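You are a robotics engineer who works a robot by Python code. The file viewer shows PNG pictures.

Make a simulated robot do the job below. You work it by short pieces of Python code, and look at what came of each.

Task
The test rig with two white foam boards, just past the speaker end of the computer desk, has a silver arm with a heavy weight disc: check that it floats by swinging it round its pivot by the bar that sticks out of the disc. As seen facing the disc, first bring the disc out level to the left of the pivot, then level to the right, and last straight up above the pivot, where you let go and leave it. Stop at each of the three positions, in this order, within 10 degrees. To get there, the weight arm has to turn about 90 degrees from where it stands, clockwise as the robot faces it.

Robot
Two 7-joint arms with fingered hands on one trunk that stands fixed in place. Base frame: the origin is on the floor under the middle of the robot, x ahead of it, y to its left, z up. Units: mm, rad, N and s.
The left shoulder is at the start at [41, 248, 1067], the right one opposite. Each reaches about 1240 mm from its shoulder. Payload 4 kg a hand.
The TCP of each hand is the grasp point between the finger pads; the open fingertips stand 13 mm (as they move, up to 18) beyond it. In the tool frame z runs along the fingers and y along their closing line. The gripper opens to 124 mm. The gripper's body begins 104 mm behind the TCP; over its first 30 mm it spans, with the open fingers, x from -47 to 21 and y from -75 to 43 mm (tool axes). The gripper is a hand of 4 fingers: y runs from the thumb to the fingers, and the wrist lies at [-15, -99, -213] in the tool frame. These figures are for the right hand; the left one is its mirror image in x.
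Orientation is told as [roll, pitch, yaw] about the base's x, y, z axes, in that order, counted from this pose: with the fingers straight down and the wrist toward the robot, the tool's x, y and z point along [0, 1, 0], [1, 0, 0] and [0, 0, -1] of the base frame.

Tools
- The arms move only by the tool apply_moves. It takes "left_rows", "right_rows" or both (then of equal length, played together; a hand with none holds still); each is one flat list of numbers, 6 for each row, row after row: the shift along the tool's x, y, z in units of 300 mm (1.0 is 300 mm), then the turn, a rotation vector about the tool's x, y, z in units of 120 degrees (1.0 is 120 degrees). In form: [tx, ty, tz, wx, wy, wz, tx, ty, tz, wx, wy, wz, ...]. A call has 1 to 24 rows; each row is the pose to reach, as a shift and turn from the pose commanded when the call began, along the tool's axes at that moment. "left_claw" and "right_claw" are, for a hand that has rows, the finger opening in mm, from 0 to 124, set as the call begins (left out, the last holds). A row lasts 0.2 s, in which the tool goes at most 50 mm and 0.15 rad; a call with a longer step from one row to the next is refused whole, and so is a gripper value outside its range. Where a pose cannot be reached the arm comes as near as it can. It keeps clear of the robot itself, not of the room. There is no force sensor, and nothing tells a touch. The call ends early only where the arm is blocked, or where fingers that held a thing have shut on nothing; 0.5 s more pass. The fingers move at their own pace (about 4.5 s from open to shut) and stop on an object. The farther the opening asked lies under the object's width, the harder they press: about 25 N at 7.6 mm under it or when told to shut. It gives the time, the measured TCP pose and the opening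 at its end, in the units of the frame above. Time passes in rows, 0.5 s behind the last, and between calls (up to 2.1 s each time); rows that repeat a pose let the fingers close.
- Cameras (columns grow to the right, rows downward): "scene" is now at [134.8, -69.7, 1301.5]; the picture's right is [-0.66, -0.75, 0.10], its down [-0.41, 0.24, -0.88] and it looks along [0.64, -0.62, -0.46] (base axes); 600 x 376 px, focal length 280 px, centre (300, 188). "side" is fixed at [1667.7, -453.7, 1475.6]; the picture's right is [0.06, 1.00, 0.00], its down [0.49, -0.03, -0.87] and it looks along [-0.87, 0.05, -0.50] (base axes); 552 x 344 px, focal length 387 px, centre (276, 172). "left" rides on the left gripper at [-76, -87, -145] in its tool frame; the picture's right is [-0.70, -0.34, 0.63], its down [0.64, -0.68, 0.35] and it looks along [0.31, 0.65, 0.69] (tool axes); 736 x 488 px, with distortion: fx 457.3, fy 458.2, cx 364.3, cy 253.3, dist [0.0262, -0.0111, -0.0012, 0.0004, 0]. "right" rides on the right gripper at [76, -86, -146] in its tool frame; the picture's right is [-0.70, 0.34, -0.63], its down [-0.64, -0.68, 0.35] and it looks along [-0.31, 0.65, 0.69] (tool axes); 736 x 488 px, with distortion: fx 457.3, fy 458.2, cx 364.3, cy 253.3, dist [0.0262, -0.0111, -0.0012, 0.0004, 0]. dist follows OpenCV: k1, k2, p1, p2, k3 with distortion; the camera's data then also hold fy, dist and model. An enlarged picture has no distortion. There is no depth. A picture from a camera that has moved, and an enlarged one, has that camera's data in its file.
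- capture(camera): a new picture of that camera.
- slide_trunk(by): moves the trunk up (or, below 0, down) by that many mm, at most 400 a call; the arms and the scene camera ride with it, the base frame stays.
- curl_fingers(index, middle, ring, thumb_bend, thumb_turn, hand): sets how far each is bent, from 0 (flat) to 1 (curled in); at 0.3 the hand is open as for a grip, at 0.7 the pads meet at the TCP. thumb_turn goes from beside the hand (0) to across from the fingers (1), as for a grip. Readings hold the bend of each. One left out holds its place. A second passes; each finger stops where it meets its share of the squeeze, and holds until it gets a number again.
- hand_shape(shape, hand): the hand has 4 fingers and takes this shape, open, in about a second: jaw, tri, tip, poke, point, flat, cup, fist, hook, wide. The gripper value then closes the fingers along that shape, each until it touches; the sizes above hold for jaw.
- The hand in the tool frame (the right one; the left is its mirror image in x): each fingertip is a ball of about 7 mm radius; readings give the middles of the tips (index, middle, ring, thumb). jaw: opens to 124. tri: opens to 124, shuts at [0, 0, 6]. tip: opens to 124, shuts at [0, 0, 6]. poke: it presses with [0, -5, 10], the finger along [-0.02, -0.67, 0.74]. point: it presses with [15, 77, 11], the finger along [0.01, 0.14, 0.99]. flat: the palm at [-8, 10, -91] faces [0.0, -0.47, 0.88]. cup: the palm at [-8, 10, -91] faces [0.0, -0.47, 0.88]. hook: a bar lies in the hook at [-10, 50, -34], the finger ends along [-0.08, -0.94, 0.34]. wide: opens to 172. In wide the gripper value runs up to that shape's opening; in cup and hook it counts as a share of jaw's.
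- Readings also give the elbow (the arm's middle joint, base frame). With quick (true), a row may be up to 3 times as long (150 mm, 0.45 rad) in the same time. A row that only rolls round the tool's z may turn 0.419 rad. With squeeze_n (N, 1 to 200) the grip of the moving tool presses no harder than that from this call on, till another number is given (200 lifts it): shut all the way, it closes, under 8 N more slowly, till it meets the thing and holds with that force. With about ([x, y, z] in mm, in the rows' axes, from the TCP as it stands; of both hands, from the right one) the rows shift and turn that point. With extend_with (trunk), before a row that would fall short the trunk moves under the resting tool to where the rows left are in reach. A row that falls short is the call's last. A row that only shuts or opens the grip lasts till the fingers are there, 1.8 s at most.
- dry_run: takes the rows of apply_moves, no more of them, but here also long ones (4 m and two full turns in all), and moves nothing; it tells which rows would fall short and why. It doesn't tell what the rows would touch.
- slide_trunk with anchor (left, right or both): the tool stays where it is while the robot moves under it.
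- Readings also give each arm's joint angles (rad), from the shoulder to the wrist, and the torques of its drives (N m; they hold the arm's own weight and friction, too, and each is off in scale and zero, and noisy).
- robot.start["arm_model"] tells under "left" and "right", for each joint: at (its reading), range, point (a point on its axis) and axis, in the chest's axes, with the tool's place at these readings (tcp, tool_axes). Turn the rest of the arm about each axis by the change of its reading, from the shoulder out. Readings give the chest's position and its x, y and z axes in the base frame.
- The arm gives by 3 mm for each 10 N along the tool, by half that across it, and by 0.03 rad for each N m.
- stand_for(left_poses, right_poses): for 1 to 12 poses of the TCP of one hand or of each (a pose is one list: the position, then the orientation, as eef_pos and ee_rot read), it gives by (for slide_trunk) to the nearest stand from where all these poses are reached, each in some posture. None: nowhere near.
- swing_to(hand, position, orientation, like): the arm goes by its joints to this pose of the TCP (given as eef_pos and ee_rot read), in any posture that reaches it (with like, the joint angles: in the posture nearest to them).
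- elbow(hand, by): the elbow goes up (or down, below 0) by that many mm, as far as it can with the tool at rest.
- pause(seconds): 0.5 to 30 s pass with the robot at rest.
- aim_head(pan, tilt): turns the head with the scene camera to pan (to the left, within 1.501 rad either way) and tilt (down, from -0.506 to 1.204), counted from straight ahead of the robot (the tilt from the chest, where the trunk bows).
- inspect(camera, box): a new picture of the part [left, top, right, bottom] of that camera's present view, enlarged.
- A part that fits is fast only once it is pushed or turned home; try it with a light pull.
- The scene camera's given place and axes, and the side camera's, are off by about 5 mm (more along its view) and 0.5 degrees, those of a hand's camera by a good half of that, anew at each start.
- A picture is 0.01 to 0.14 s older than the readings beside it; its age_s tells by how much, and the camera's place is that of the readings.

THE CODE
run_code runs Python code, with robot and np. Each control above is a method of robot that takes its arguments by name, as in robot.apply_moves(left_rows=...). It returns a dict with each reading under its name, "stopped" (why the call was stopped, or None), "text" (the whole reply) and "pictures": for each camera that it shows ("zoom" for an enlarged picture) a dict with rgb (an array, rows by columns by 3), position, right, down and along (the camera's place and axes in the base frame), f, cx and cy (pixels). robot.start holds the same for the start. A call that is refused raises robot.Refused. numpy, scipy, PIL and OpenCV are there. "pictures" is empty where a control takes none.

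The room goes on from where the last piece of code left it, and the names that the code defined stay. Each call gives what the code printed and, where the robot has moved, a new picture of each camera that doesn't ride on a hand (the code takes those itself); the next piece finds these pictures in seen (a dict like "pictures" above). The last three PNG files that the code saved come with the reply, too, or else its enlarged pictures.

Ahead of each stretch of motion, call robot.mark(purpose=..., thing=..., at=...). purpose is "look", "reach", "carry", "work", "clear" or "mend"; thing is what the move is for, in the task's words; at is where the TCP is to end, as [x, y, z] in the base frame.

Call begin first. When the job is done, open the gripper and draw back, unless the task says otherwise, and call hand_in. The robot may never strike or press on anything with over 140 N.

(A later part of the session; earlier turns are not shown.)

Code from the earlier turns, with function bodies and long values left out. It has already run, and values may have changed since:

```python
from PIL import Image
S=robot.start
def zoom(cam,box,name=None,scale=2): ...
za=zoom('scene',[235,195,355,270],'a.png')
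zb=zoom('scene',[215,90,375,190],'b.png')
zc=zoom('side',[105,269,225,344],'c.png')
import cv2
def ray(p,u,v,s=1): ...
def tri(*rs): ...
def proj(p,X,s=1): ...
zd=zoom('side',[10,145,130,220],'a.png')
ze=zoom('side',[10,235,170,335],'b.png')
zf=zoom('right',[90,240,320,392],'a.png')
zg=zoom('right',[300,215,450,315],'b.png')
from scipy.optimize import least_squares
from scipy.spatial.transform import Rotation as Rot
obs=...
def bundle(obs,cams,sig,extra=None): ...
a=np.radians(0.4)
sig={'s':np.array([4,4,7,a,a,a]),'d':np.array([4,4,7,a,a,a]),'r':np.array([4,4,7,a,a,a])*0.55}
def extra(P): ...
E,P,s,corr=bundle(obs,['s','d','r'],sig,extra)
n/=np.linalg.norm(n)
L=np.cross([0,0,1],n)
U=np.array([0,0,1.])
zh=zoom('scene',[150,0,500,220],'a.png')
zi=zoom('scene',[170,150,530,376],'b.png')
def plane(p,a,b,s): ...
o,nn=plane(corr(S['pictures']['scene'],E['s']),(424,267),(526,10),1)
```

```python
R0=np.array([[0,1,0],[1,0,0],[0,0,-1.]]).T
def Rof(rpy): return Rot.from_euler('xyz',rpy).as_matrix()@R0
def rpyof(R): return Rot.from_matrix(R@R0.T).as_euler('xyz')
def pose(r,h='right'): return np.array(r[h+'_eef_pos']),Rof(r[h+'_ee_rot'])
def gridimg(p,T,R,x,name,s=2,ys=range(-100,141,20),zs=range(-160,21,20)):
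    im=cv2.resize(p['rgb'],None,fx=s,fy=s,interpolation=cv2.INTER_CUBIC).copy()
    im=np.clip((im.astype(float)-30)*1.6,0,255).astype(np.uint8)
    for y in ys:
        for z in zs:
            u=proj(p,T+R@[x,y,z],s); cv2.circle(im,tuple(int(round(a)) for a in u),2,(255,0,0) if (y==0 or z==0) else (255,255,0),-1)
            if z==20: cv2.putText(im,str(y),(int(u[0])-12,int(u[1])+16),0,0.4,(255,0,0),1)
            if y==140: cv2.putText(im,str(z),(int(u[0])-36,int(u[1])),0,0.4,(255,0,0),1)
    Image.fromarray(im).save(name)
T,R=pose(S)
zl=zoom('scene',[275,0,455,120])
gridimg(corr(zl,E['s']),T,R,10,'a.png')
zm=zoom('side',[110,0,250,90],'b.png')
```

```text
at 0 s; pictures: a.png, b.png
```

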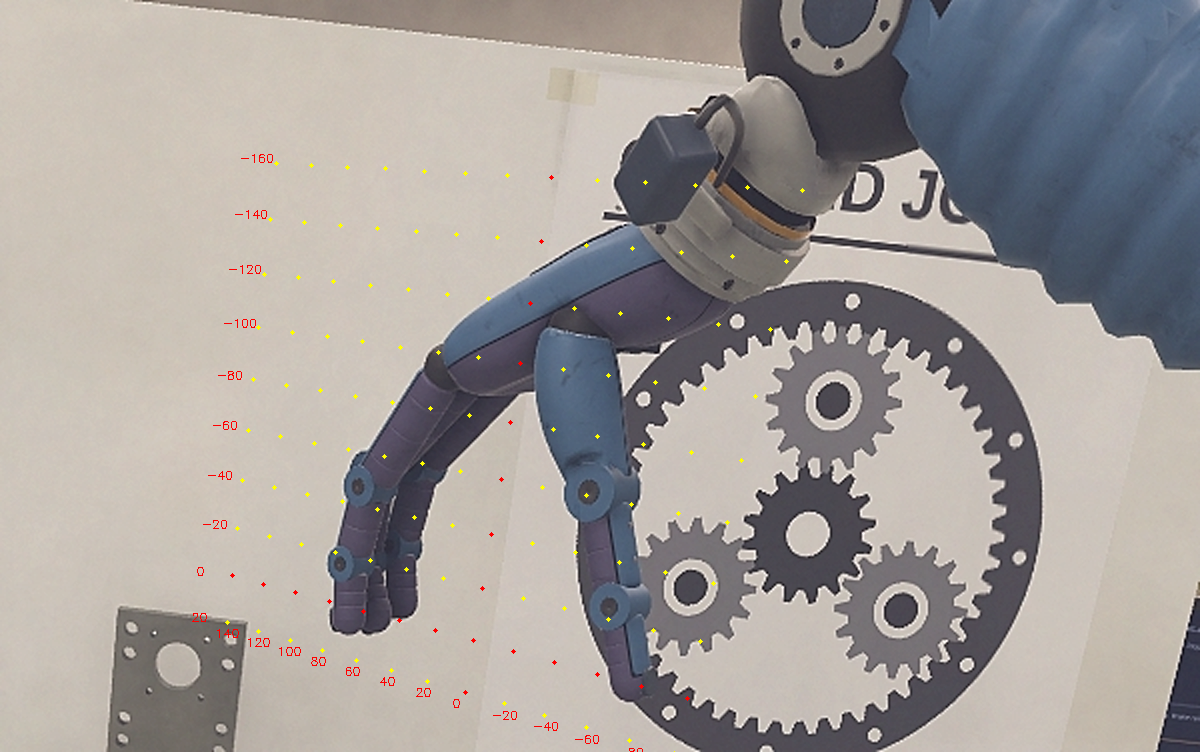

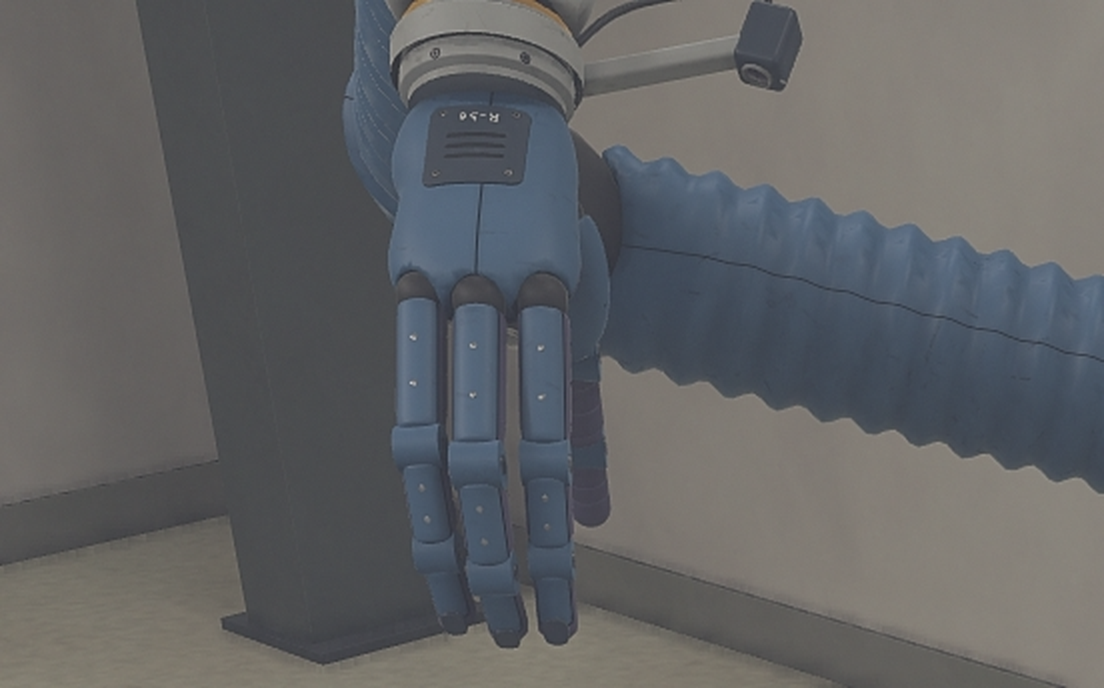

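```python
def rig(X): d=np.array(X)-P['piv']; return np.array([d@n,d@L,d[2]])
w=tri(ray(corr(zi,E['s']),347,465,2),ray(corr(zf,E['r']),660,670,2)); print('line end',rig(w[0]),w[1])
w=tri(ray(corr(zi,E['s']),104,152,2),ray(corr(S['pictures']['right'],E['r']),1017-736,119,1)); print('lower board corner',rig(w[0]),w[1])
w=tri(ray(corr(zh,E['s']),202,556,2),ray(corr(S['pictures']['right'],E['r']),1094-736,99,1)); print('speaker front',rig(w[0]),w[1])
Rg=np.stack([-n,L,-U],1); print(np.linalg.det(Rg),rpyof(Rg))
RAD=258.; C=P['piv']-245*n-0.6*L; off=np.array([0,8,-74.])
def barpt(a): a=np.radians(a); return C+RAD*(np.sin(a)*L-np.cos(a)*U)
def tcp(a): return barpt(a)-Rg@off
cmd=[np.array(S['right_eef_pos']),Rof([0,0,0])]
def rows(ps):
    out=[]
    for p,Rr in ps:
        out+=list(cmd[1].T@(p-cmd[0])/300)+list(Rot.from_matrix(cmd[1].T@Rr).as_rotvec()/np.radians(120))
    return [float(x) for x in out]
ps=[(tcp(0)+130*U,Rg)]+[(tcp(a),Rg) for a in (0,30,60,90,60,30,0,-30,-60,-90,-120,-150,-180)]+[(tcp(-180)-180*n,Rg)]
for p,_ in ps: print(p)
print(robot.dry_run(right_rows=rows(ps))['text'])
```

```text
line end [  -1.942   35.299 -734.604] [0.6, 0.6]
lower board corner [  60.618  446.391 -234.783] [1.7, 1.7]
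speaker front [ 198.93   457.337 -113.179] [1.9, 1.9]
1.0 [0.    0.    0.732]
[ 786.009 -653.908  610.449]
[ 786.009 -653.908  480.449]
[ 881.927 -567.648  515.015]
[ 952.144 -504.502  609.449]
[ 977.845 -481.389  738.449]
[ 952.144 -504.502  609.449]
[ 881.927 -567.648  515.015]
[ 786.009 -653.908  480.449]
[ 690.091 -740.167  515.015]
[ 619.874 -803.314  609.449]
[ 594.173 -826.427  738.449]
[ 619.874 -803.314  867.449]
[ 690.091 -740.167  961.884]
[ 786.009 -653.908  996.449]
[ 665.647 -520.069  996.449]
right hand would fall short: row 1, 2, 3, 4, 5, 6, 7, 8, 9, 10 (row 1: joint 1, 5 at its end (1 is at the shoulder); short by 10.0 mm and 0.017 rad; another posture of the arm reaches the last pose; with extend_with the robot looks for a place from which the rows are in reach)
right fingertips at the last pose, as now bent (base frame): [[710.0, -467.0, 993.0], [721.0, -480.0, 993.0], [733.0, -491.0, 998.0], [612.0, -565.0, 997.0]]
at 0 s; pictures: scene, side
```

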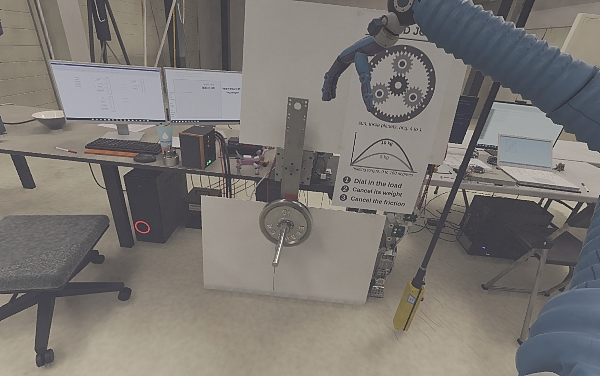

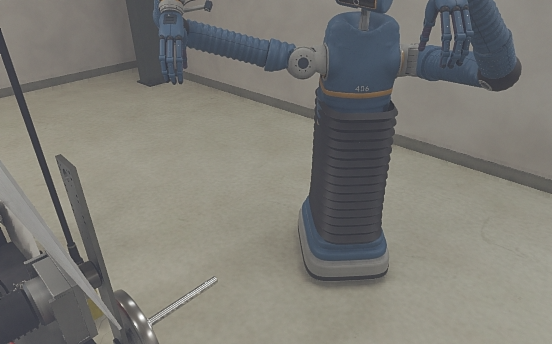

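```python
for uv in ((113,457),(652,514)):
    o,d=ray(corr(zi,E['s']),*uv,2); print('board foot',rig(o-d*o[2]/d[2]))
M=S['arm_model']['right']; q0=np.array(M['at']); lim=np.array(M['range'])
def fk(q,r=S,full=False):
    Rc=np.array(r['chest axes']).T; pc=np.array(r['chest position'])
    Rr=np.eye(3); t=np.zeros(3); pts=[]; axs=[]
    for i in range(7):
        a=np.array(M['axis'][i]); a=a/np.linalg.norm(a); p=np.array(M['point'][i])
        pts.append(pc+Rc@(Rr@p+t)); axs.append(Rc@Rr@a)
        Ri=Rot.from_rotvec(a*(q[i]-q0[i])).as_matrix()
        t=t+Rr@(p-Ri@p); Rr=Rr@Ri
    out=(pc+Rc@(Rr@np.array(M['tcp'])+t),Rc@Rr@np.array(M['tool_axes']).T)
    return out+(np.array(pts),np.array(axs)) if full else out
print(fk(q0,full=True))
Rg0=Rg.copy()
for roll in (-60,-40,-20,20,40,60):
    Rg=Rot.from_rotvec(n*np.radians(roll)).as_matrix()@Rg0
    ps=[(tcp(0)-130*Rg[:,2],Rg)]+[(tcp(a),Rg) for a in (0,30,60,90,60,30,0,-30,-60,-90,-120,-150,-180)]+[(tcp(-180)-180*n,Rg)]
    print(roll,'z.L',Rg[:,2]@L,robot.dry_run(right_rows=rows(ps))['text'].split('\n')[0])
```

```text
board foot [   6.685  442.881 -812.449]
board foot [  65.588 -495.061 -812.449]
(array([ 576.528, -648.794, 1188.654]), array([[ 0.   ,  1.   ,  0.003],
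       [ 1.   ,  0.   , -0.004],
       [-0.004,  0.003, -1.   ]]), array([[  39.248, -162.478, 1067.322],
       [  39.326, -247.78 , 1067.342],
       [  31.204, -399.047, 1104.359],
       [  45.087, -750.   , 1206.825],
       [ 186.445, -745.475, 1277.122],
       [ 476.728, -662.952, 1401.591],
       [ 509.929, -663.151, 1357.717]]), array([[ 0.   , -1.   , -0.   ],
       [-0.977, -0.   , -0.214],
       [-0.052, -0.97 ,  0.237],
       [-0.439,  0.236,  0.867],
       [ 0.889,  0.253,  0.381],
       [ 0.206, -0.965,  0.16 ],
       [ 0.605, -0.003, -0.797]]))
-60 z.L -0.8660254037844386 right hand would fall short: row 1, 2, 3, 4, 5, 6, 7, 8, 9 (row 1: joint 1, 2 at its end (1 is at the shoulder); short by 90.0 mm and 0.192 rad; another posture of the arm reaches the last pose; with extend_with the robot looks for a place from which the rows are in reach)
-40 z.L -0.6427876096865394 right hand would fall short: row 1, 2, 3, 4, 5, 6, 7, 8, 9 (row 1: joint 1, 2 at its end (1 is at the shoulder); short by 25.0 mm and 0.035 rad; another posture of the arm reaches the last pose; with extend_with the robot looks for a place from which the rows are in reach)
-20 z.L -0.3420201433256687 right hand would fall short: row 2, 3, 4, 5, 6, 7, 8, 9 (row 2: joint 1, 5 at its end (1 is at the shoulder); short by 99.0 mm and 0.0 rad; another posture of the arm reaches the last pose; with extend_with the robot looks for a place from which the rows are in reach)
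20 z.L 0.3420201433256687 every row is in reach
40 z.L 0.6427876096865394 every row is in reach
60 z.L 0.8660254037844386 every row is in reach
at 0 s; pictures: scene, side
```

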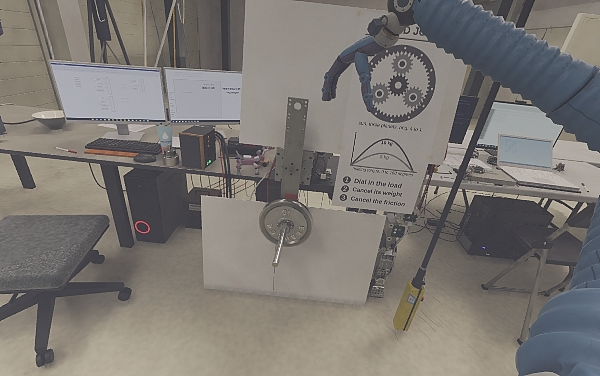

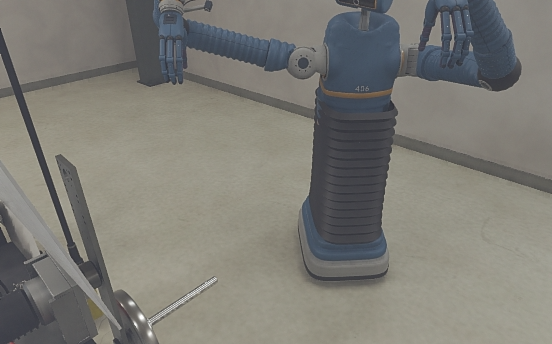

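```python
zn=zoom('scene',[235,235,330,305],'a.png')
o,nn=plane(corr(za,E['s']),(410,500),(394,750),2)
for uv in ((860,542),(780,585),(700,630)):
    o2,d=ray(corr(zf,E['r']),*uv,2); print('line',rig(o2+d*((o-o2)@nn)/(d@nn)))
dT=np.array(S['right_eef_pos'])-fk(q0)[0]
def swivel(q):
    _,_,pts,_=fk(q,full=True); sh,el,wr=pts[1],pts[3],pts[5]
    a=(wr-sh)/np.linalg.norm(wr-sh); dn=-U+a*a[2]; dn/=np.linalg.norm(dn); out=np.cross(dn,a)
    e=el-sh; return np.arctan2(e@out,e@dn)
def ik(p,Rr,qi,sw):
    def f(q):
        a,b=fk(q); return np.concatenate([(a-p)/300,Rot.from_matrix(Rr.T@b).as_rotvec(),[0.3*(swivel(q)-sw)]])
    s=least_squares(f,qi); return s.x,s.cost
print(np.degrees(swivel(q0)))
for roll in (20,35,50):
  Rg=Rot.from_rotvec(n*np.radians(roll)).as_matrix()@Rg0
  for sw in (40,65,90):
    q=np.array([0.8,0.8,-0.5,1.0,1.5,-1.0,0.3]); Q=[]
    for a in (90,45,0,-45,-90,-135,-180):
        q,c=ik(tcp(a),Rg,q,np.radians(sw)); Q.append(q)
        if c>1e-6: print('fail',a)
    Q=np.array(Q); print(roll,sw,'q0',Q[2],'margin',np.minimum(Q-lim[:,0],lim[:,1]-Q).min(0))
```

```text
line [  -1.515   41.574 -530.394]
line [  -7.051   40.162 -593.089]
line [ -10.6     38.923 -666.461]
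82.46846115931196
20 40 q0 [ 0.612  0.673 -0.038  0.921  1.584 -1.127 -1.373] margin [1.445 0.992 2.077 0.802 1.163 0.476 1.629]
20 65 q0 [ 0.677  0.852 -0.479  0.921  1.999 -0.932 -1.424] margin [1.251 1.137 1.663 0.802 0.818 0.751 1.578]
20 90 q0 [ 0.888  0.986 -1.043  0.921  2.497 -0.776 -1.59 ] margin [0.069 0.708 1.091 0.802 0.365 0.975 1.412]
35 40 q0 [ 0.612  0.658 -0.033  0.827  1.905 -1.117 -1.604] margin [1.412 0.983 2.054 0.744 0.957 0.588 1.398]
35 65 q0 [ 0.669  0.82  -0.474  0.827  2.36  -0.964 -1.715] margin [1.227 1.119 1.697 0.744 0.502 0.818 1.287]
35 90 q0 [ 0.847  0.944 -1.016  0.827  2.877 -0.873 -1.912] margin [ 1.024  1.014  0.817  0.744 -0.055  0.975  1.09 ]
50 40 q0 [ 0.652  0.636 -0.059  0.681  2.224 -1.196 -1.837] margin [1.401 0.956 2.058 0.626 0.606 0.646 1.165]
50 65 q0 [ 0.702  0.77  -0.506  0.681  2.687 -1.1   -1.965] margin [1.239 1.072 1.713 0.626 0.111 0.811 1.037]
50 90 q0 [ 0.844  0.87  -1.023  0.681  3.175 -1.069 -2.131] margin [ 1.149  1.058  0.958  0.626 -0.415  0.877  0.871]
at 0 s; pictures: a.png
```

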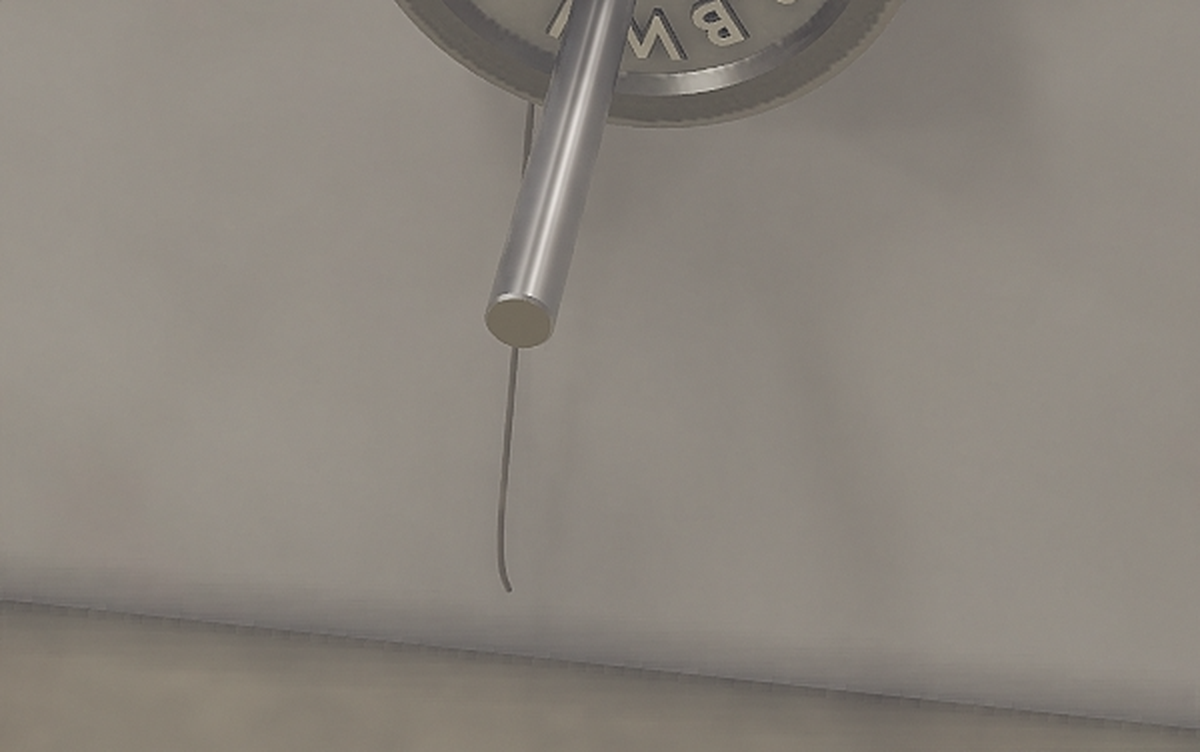

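```python
Rg=Rot.from_rotvec(n*np.radians(20)).as_matrix()@Rg0
pre=tcp(0)-135*Rg[:,2]
qpre,c=ik(pre,Rg,np.array([0.6,0.7,-0.1,1.0,1.6,-1.1,-1.3]),np.radians(50)); print(pre,rpyof(Rg),qpre,c)
for t in np.linspace(0,1,11):
    p,Rr,pts,_=fk(q0+(qpre-q0)*t,full=True)
    print(round(t,1),rig(p),'fing',rig(p+Rr@[-9,69,5]),'thumb',rig(p+Rr@[0,-69,1]),'elbow',pts[3])
```

```text
[ 770.855 -667.536  609.034] [ 0.    -0.349  0.732] [ 0.529  0.859 -0.053  1.178  1.692 -1.143 -1.164] 9.851600263305188e-24
0.0 [-388.878 -160.94   376.205] fing [-336.025 -115.653  371.474] thumb [-435.01  -212.245  374.968] elbow [  45.087 -750.    1206.825]
0.1 [-351.51  -173.741  338.467] fing [-302.258 -124.445  335.15 ] thumb [-393.663 -228.298  335.545] elbow [  54.475 -760.765 1158.617]
0.2 [-317.171 -182.304  293.688] fing [-271.697 -129.42   292.226] thumb [-355.2   -239.672  288.709] elbow [  65.617 -766.631 1109.966]
0.3 [-286.745 -185.761  242.549] fing [-245.205 -129.718  243.277] thumb [-320.525 -245.491  235.249] elbow [  78.418 -767.541 1061.388]
0.4 [-261.079 -183.383  185.924] fing [-223.624 -124.611  189.08 ] thumb [-290.49  -245.037  176.136] elbow [  92.747 -763.483 1013.39 ]
0.5 [-240.961 -174.609  124.856] fing [-207.748 -113.528  130.593] thumb [-265.879 -237.762  112.493] elbow [ 108.444 -754.496  966.473]
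0.6 [-227.104 -159.069   60.518] fing [-198.303  -96.086   68.918] thumb [-247.391 -223.311   45.565] elbow [ 125.319 -740.666  921.12 ]
0.7 [-220.128 -136.595   -5.817] fing [-195.93   -72.108    5.272] thumb [-235.628 -201.521  -23.321] elbow [ 143.154 -722.123  877.793]
0.8 [-220.544 -107.224  -72.816] fing [-201.167  -41.632  -59.059] thumb [-231.079 -172.433  -92.79 ] elbow [ 161.71  -699.044  836.928]
0.9 [-228.747  -71.203 -139.127] fing [-214.43    -4.915 -122.757] thumb [-234.119 -136.278 -161.455] elbow [ 180.724 -671.652  798.931]
1.0 [-245.     -28.981 -203.415] fing [-236.003   37.569 -184.514] thumb [-244.997  -93.479 -227.954] elbow [ 199.918 -640.207  764.168]
at 0 s; pictures: none, as the robot has not moved
```

```python
robot.mark(purpose='reach',thing='bar that sticks out of the disc',at=[float(x) for x in tcp(0)])
r=robot.swing_to(hand='right',position=[float(x) for x in pre],orientation=[float(x) for x in rpyof(Rg)],like=[float(x) for x in qpre])
print(r['text'])
cmd=[pre.copy(),Rg.copy()]
rpre=r
pr=robot.capture(camera='right')['pictures']['right']
Image.fromarray(pr['rgb']).resize((1472,976),Image.LANCZOS).save('a.png')
z3=zoom('scene',[220,190,380,290],'b.png')
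z4=zoom('side',[90,205,290,330],'c.png')
```

```text
time: 4.7
left_eef_pos: [810.9, -53.0, 1272.0]
left_ee_rot: [0.001, 0.001, 0.001]
left_finger_gap: 123.7
left_shape: jaw
left_bend: [0.3, 0.3, 0.3, 0.3, 0.98]
left_fingertips: [[-7.3, 68.7, 5.2], [9.0, 68.5, 4.6], [26.0, 70.2, -0.3], [-0.1, -69.0, 0.9]]
left_joint angles: [1.854, 0.117, -0.827, 1.314, 0.838, -1.988, 0.836]
left_joint torques: [42.34, 0.56, 7.72, 1.32, -0.61, 0.26, 0.27]
left_elbow: [551.2, 282.7, 1157.4]
right_eef_pos: [770.0, -667.9, 610.1]
right_ee_rot: [-0.003, -0.352, 0.731]
right_finger_gap: 123.8
right_shape: jaw
right_bend: [0.3, 0.3, 0.3, 0.3, 0.98]
right_fingertips: [[7.8, 69.2, 5.5], [-9.2, 69.0, 5.0], [-25.5, 69.9, 0.7], [-0.6, -70.0, 1.4]]
right_joint angles: [0.506, 0.874, -0.044, 1.218, 1.696, -1.133, -1.143]
right_joint torques: [28.22, 29.6, 5.87, 9.52, 1.71, 0.54, 0.19]
right_elbow: [193.7, -645.9, 764.5]
trunk travel left (down, up): [-230.0, 248.0]
chest position: [7.5, -4.2, 1070.1]
chest axes: [[0.9882, 0.0006, -0.1533], [0.0, 1.0, 0.0041], [0.1533, -0.0041, 0.9882]]
head pan, tilt: [-0.728, 0.367]
at 5 s; pictures: scene, side, a.png, b.png, c.png
```

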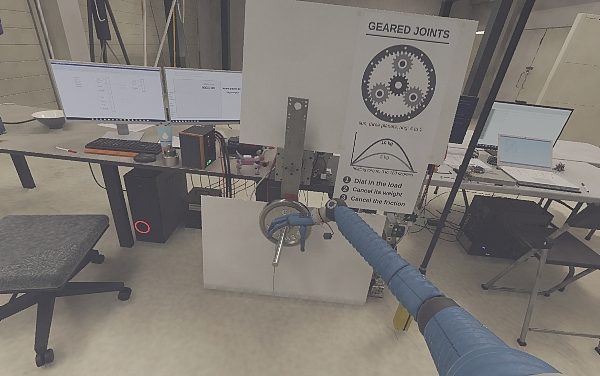

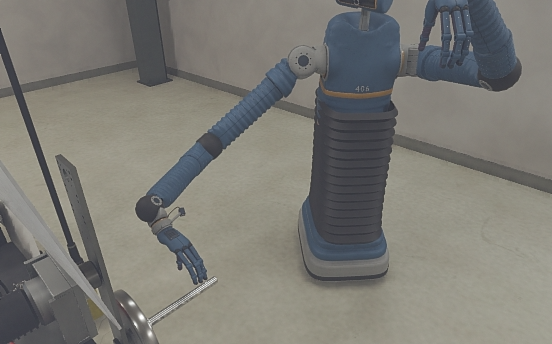

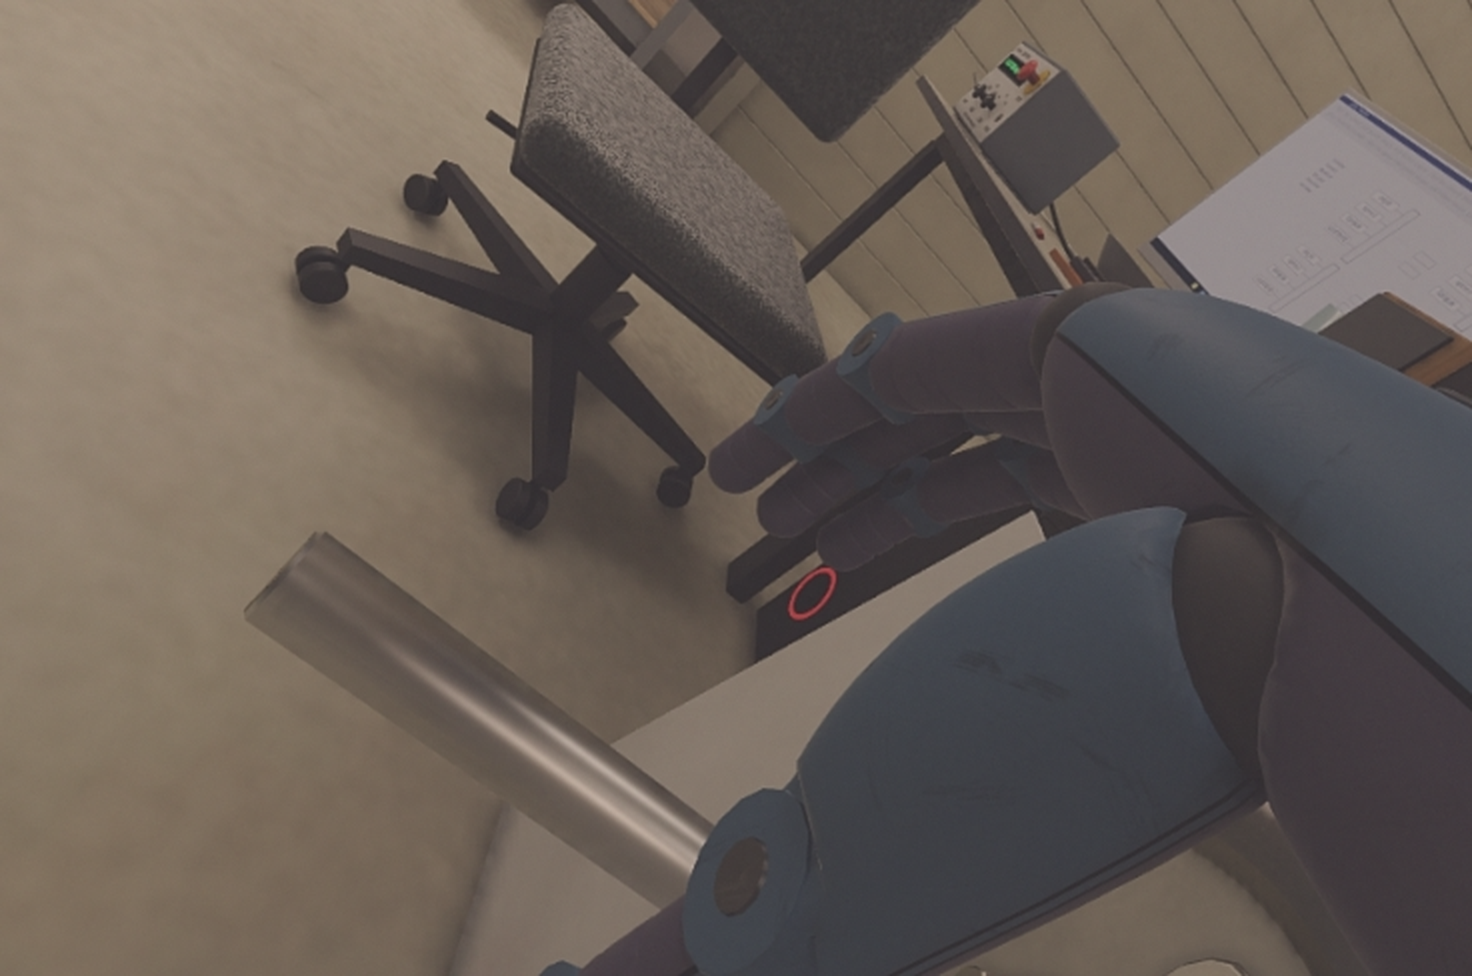

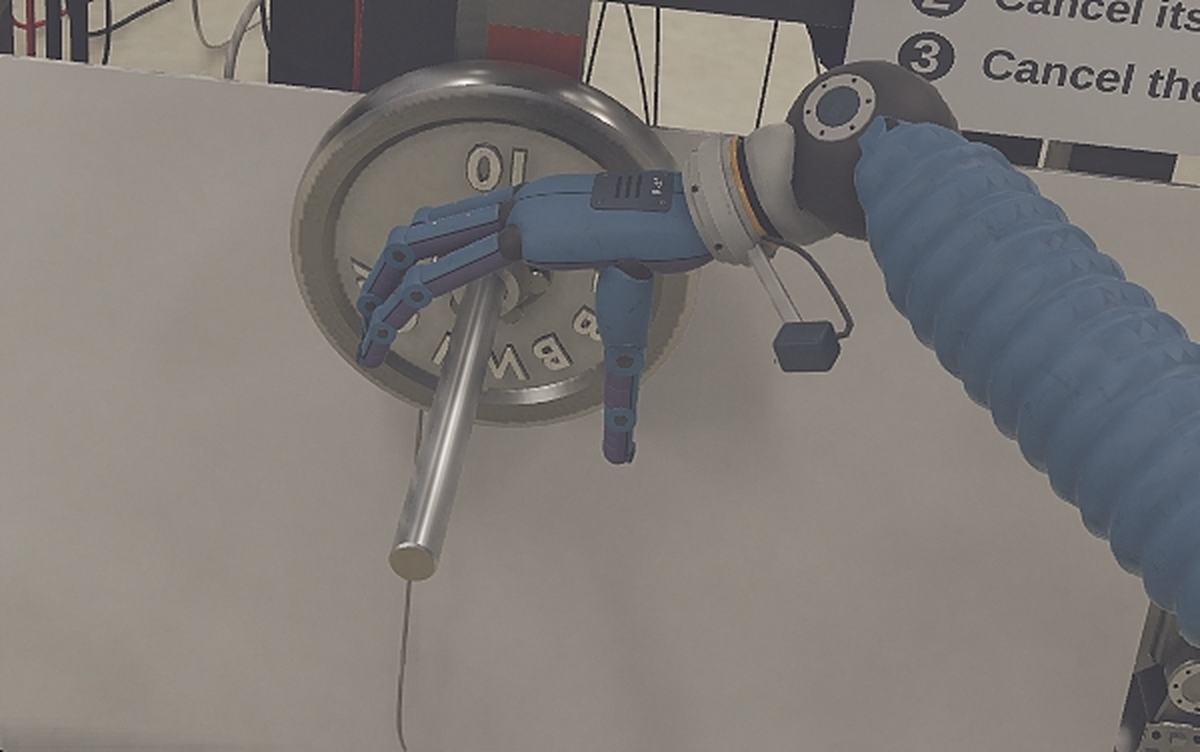

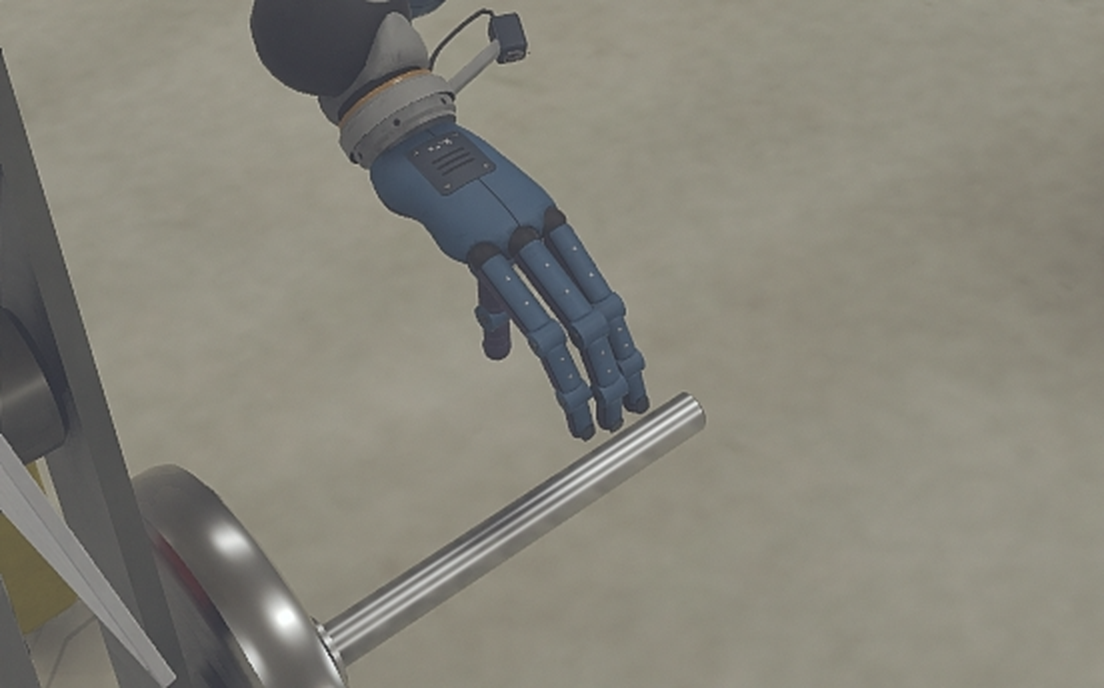

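```python
def proj(p,X,s=1):
    d=np.array(X)-p['position']; z=d@p['along']; x=(d@p['right'])/z; y=(d@p['down'])/z
    if p.get('dist') is not None:
        k1,k2,p1,p2,k3=p['dist']; r2=x*x+y*y; g=1+k1*r2+k2*r2*r2
        x,y=x*g+2*p1*x*y+p2*(r2+2*x*x),y*g+p1*(r2+2*y*y)+2*p2*x*y
    return np.array([p['cx']+p['f']*x,p['cy']+p.get('fy',p['f'])*y])*s
T,R=pose(r); ft=[T+R@np.array(f) for f in r['right_fingertips']]
print('tip pred',proj(corr(pr,E['r']),P['tip'],2))
for f in ft: print(proj(corr(pr,E['r']),f,2),proj(corr(z3,E['s']),f,2),proj(corr(z4,E['d']),f,2))
obs2=dict(obs)
obs2['tip']=obs['tip']+[('r',pr,284,573),('s',z3,412,563)]
obs2['f0']=[('s',z3,372,354),('d',z4,636,401),('r',pr,736,466)]
obs2['f1']=[('d',z4,610,418),('r',pr,785,510)]
obs2['f2']=[('d',z4,581,427),('r',pr,843,544)]
obs2['f3']=[('s',z3,618,450),('d',z4,496,347)]
def extra2(Q):
    e=extra(Q)
    for i in range(4): e+=list((Q['f%d'%i]-ft[i])/1.2)
    return e
E2,P2,s,corr=bundle(obs2,['s','d','r'],sig,extra2)
print(E2,s.cost)
for k in ('tip','root','piv','tl','tr'): print(k,P2[k],rig(P2[k]),'tool',R.T@(P2[k]-T))
for i in range(4): print(P2['f%d'%i]-ft[i])
# bar edges in hand camera
pc=corr(pr,E2['r'])
o,n1=plane(pc,(328,533),(711,822),2); o,n2=plane(pc,(247,619),(678,906),2)
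for X in (P2['tip'],0.6*P2['tip']+0.4*P2['root']): print((X-o)@n1,(X-o)@n2)
# finger joints in tool frame
for nm,a_,b_ in (('PIP',(417,296),(862,345)),('DIP',(381,335),(772,403)),('thumbMCP',(626,361),(741,876))):
    w=tri(ray(corr(z3,E2['s']),*a_,2),ray(pc,*b_,2)); print(nm,R.T@(w[0]-T),w[1])
w=tri(ray(corr(z3,E2['s']),513,243,2),ray(corr(z4,E2['d']),552,222,2)); print('MCP',R.T@(w[0]-T),w[1])
```

```text
tip pred [294.61  548.355]
[744.41  465.447] [370.733 354.337] [631.574 407.572]
[791.677 509.174] [378.146 333.925] [605.139 423.212]
[846.887 541.74 ] [386.017 308.833] [578.23  432.766]
[ 495.741 1100.098] [618.948 449.586] [492.727 353.98 ]
{'s': array([ 2.898, -1.127,  3.802,  0.002,  0.012,  0.003]), 'd': array([ 3.015,  0.282, -3.932, -0.003, -0.005,  0.003]), 'r': array([ 1.665, -1.206,  2.764, -0.003, -0.003,  0.002])} 8.549358401564149
tip [ 744.745 -597.677  550.553] [-314.403   -1.682 -261.896] tool [69.338  5.827 65.369]
root [ 903.109 -774.055  550.79 ] [ -77.362   -1.87  -261.659] tool [-167.702    6.051   65.909]
piv [ 957.803 -832.993  810.883] [ 3.034 -0.612 -1.566] tool [-248.826   97.013 -177.52 ]
tl [ 987.437 -806.055 1109.339] [  2.82   39.435 296.89 ] tool [-249.354  237.504 -443.869]
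tr [ 928.084 -859.553 1110.277] [  2.91  -40.47  297.827] tool [-249.644  162.822 -472.297]
[-0.6   -0.061 -0.121]
[ 0.37   0.314 -0.293]
[ 0.412 -0.255  0.014]
[-0.3   -0.34  -0.304]
12.215470530528476 -12.607763072902763
12.50570801878654 -10.432915756576353
PIP [ 19.062  63.561 -48.187] [0.0, 0.0]
DIP [ 16.872  69.782 -15.723] [0.4, 0.4]
thumbMCP [ 13.956 -45.214 -61.901] [0.1, 0.1]
MCP [ 10.927  33.816 -95.416] [0.0, 0.0]
at 5 s; pictures: none, as the robot has not moved
```

```python
E=E2
n=P2['root']-P2['tip']; n[2]=0; n/=np.linalg.norm(n); L=np.cross(U,n); P=P2
RAD=260.; C=P['piv']-248*n-0.8*L
Rg=Rot.from_rotvec(n*np.radians(20)).as_matrix()@np.stack([-n,L,-U],1)
off=np.array([0,7,-73.])
def ease(N): t=np.arange(1,N+1)/N; return (1-np.cos(np.pi*t))/2
def show(r):
    for k in ('stopped','time','right_eef_pos','right_ee_rot','right_finger_gap','right_bend','right_fingertips','right_joint angles','right_joint torques','right_elbow'): print(k,r.get(k))
def go(ps,**kw):
    global cmd
    r=robot.apply_moves(right_rows=rows(ps),**kw)
    if r['stopped']: print(r['text'])
    cmd=[ps[-1][0].copy(),ps[-1][1].copy()]; show(r)
    T,R=pose(r); print('err tool',cmd[1].T@(T-cmd[0]),Rot.from_matrix(cmd[1].T@R).as_rotvec())
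    return r
def look(r):
    global ph,zs,zsd
    ph=robot.capture(camera='right')['pictures']['right']
    sc=robot.capture(camera='scene')['pictures']['scene']; sd=robot.capture(camera='side')['pictures']['side']
    T,R=pose(r); X=T+R@off
    def box(p,w,h):
        u,v=proj(p,X); H,W=p['rgb'].shape[:2]; u=min(max(u,w),W-w); v=min(max(v,h),H-h); return [int(u-w),int(v-h),int(u+w),int(v+h)]
    zs=zoom('scene',box(sc,64,40),'b.png'); zsd=zoom('side',box(sd,64,40))
    m=zoom('scene',[155,65,251,125])
    Image.fromarray(ph['rgb']).resize((1472,976),Image.LANCZOS).save('a.png')
    im=Image.new('RGB',(1104+600,688)); im.paste(Image.fromarray(zsd['rgb']).resize((1104,688),Image.LANCZOS),(0,0)); im.paste(Image.fromarray(m['rgb']),(1104,0)); im.save('c.png')
robot.mark(purpose='reach',thing='bar that sticks out of the disc',at=[float(x) for x in tcp(0)])
r=go([(cmd[0]+(tcp(0)-cmd[0])*t,Rg) for t in ease(8)],squeeze_n=15)
r_at=r
look(r)
```

```text
stopped None
time 6.7
right_eef_pos [805.5, -637.0, 480.7]
right_ee_rot [-0.001, -0.352, 0.731]
right_finger_gap 123.8
right_bend [0.3, 0.3, 0.3, 0.3, 0.98]
right_fingertips [[7.8, 69.2, 5.5], [-9.2, 69.0, 5.0], [-25.5, 69.9, 0.7], [-0.6, -70.0, 1.4]]
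right_joint angles [0.593, 0.723, -0.117, 0.963, 1.667, -1.077, -1.354]
right_joint torques [32.24, 26.89, 3.36, 10.46, 1.47, 0.75, 0.25]
right_elbow [242.0, -589.6, 724.7]
err tool [-0.413  0.3   -0.751] [-0.003 -0.001  0.001]
at 7 s; pictures: scene, side, b.png, a.png, c.png
```

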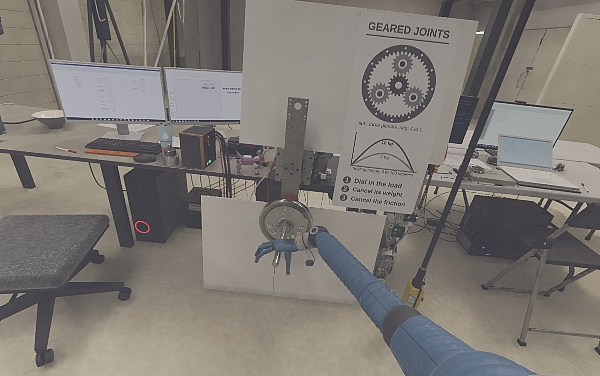

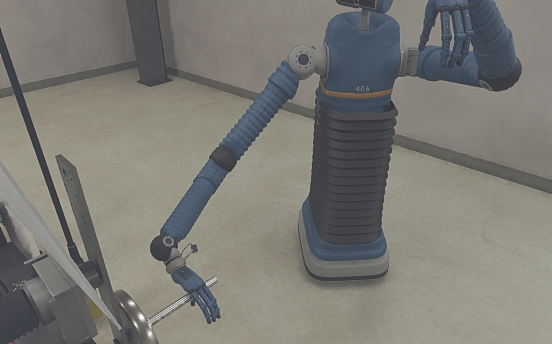

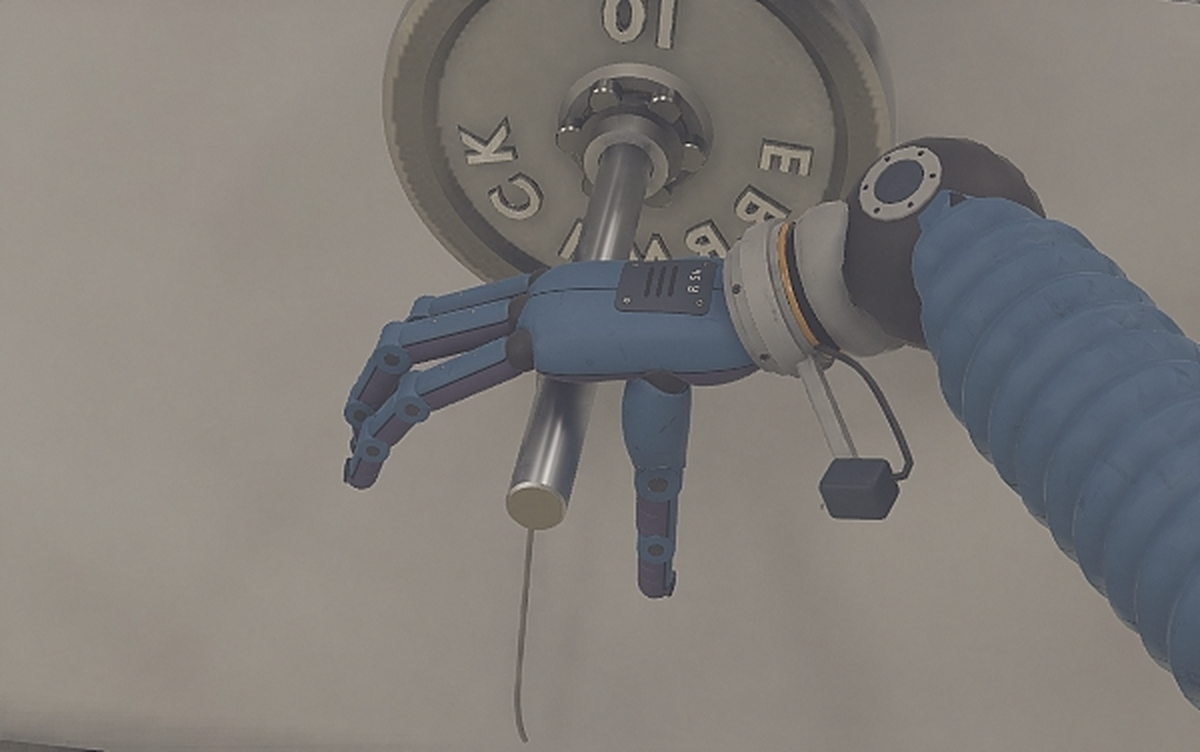

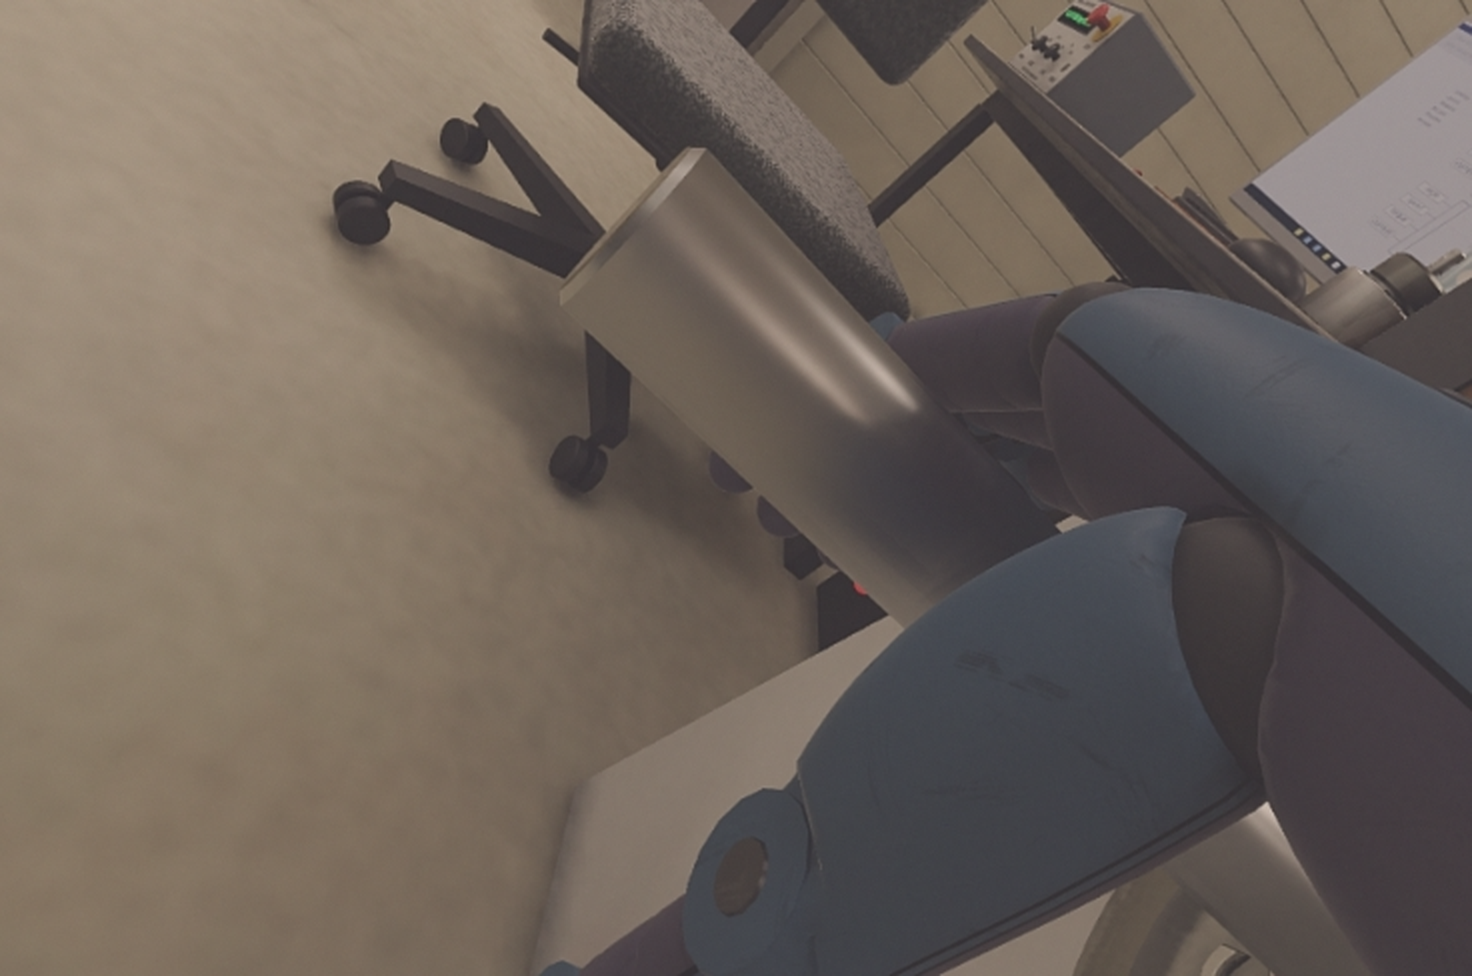

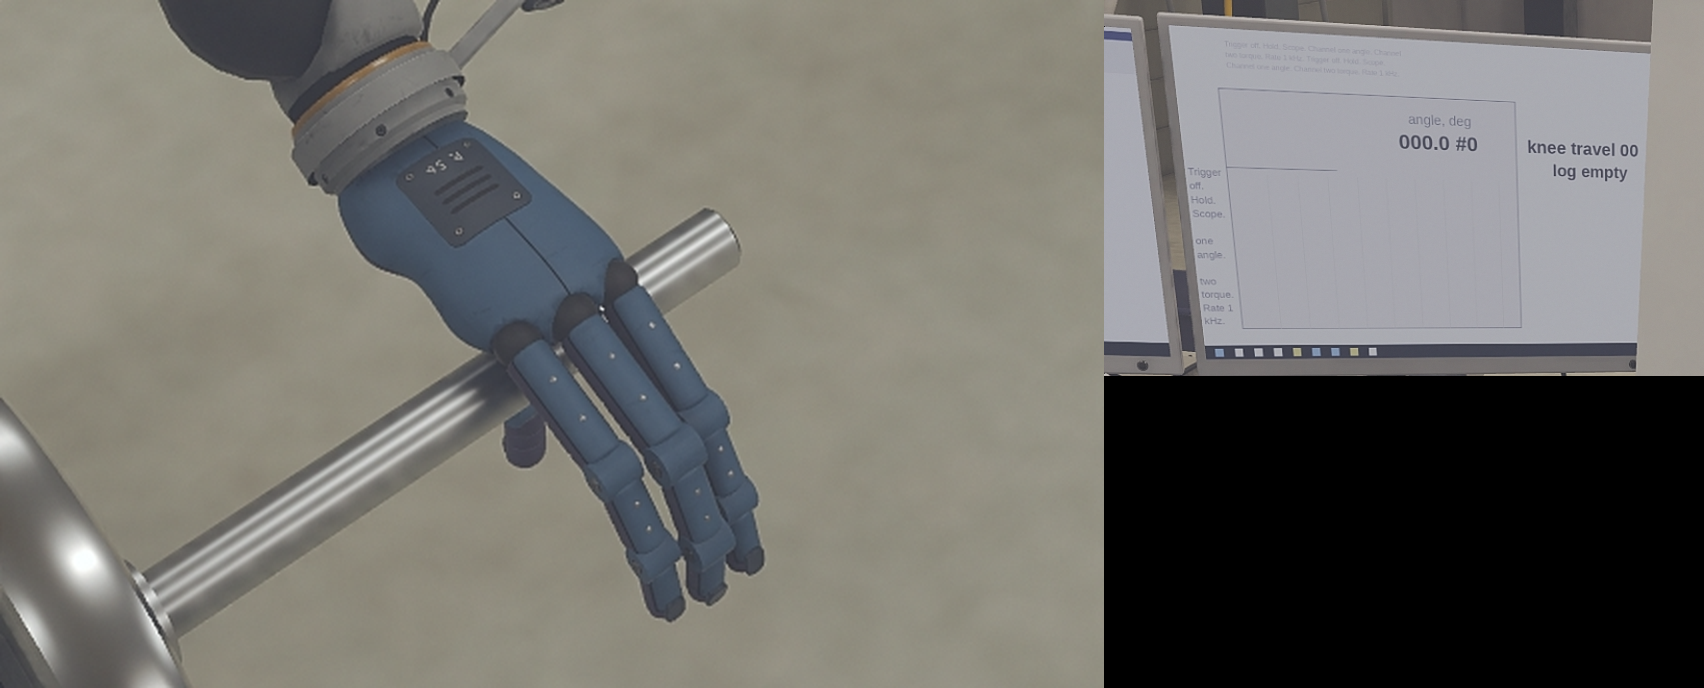

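```python
def bar_in_tool(r,e1,e2,x=30,rad=12.5):
    T,R=pose(r); pc=corr(ph,E['r'])
    o,n1=plane(pc,*e1,2); o,n2=plane(pc,*e2,2)
    o=R.T@(o-T); n1=R.T@n1; n2=R.T@n2
    A=np.array([n1[1:],n2[1:]]); b=np.array([rad+o@n1-x*n1[0],-rad+o@n2-x*n2[0]])
    return np.linalg.solve(A,b)
print(bar_in_tool(r,((708,151),(1053,522)),((562,308),(903,626))))
T,R=pose(r); w=tri(ray(corr(ph,E['r']),628,223,2),ray(corr(pr,E['r']),284,573,2)); print(R.T@(w[0]-T),w)
robot.mark(purpose='reach',thing='bar that sticks out of the disc',at=[float(x) for x in tcp(0)])
r=robot.curl_fingers(hand='right',index=0.94,middle=0.94,ring=0.94)
show(r); look(r)
```

```text
[  5.882 -74.882]
[ 70.16    4.222 -76.167] (array([ 742.027, -599.579,  553.586]), [0.6, 0.6])
stopped None
time 8.0
right_eef_pos [805.4, -637.0, 480.7]
right_ee_rot [-0.001, -0.352, 0.731]
right_finger_gap 87.5
right_bend [0.52, 0.54, 0.53, 0.31, 0.98]
right_fingertips [[11.0, 33.3, 7.6], [-9.8, 33.9, 2.6], [-29.9, 33.1, 0.7], [-0.6, -70.0, 1.4]]
right_joint angles [0.593, 0.723, -0.117, 0.965, 1.667, -1.075, -1.353]
right_joint torques [32.12, 26.18, 4.92, 9.9, 1.68, 0.64, 0.15]
right_elbow [240.1, -590.4, 728.3]
at 8 s; pictures: scene, side, b.png, a.png, c.png
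```

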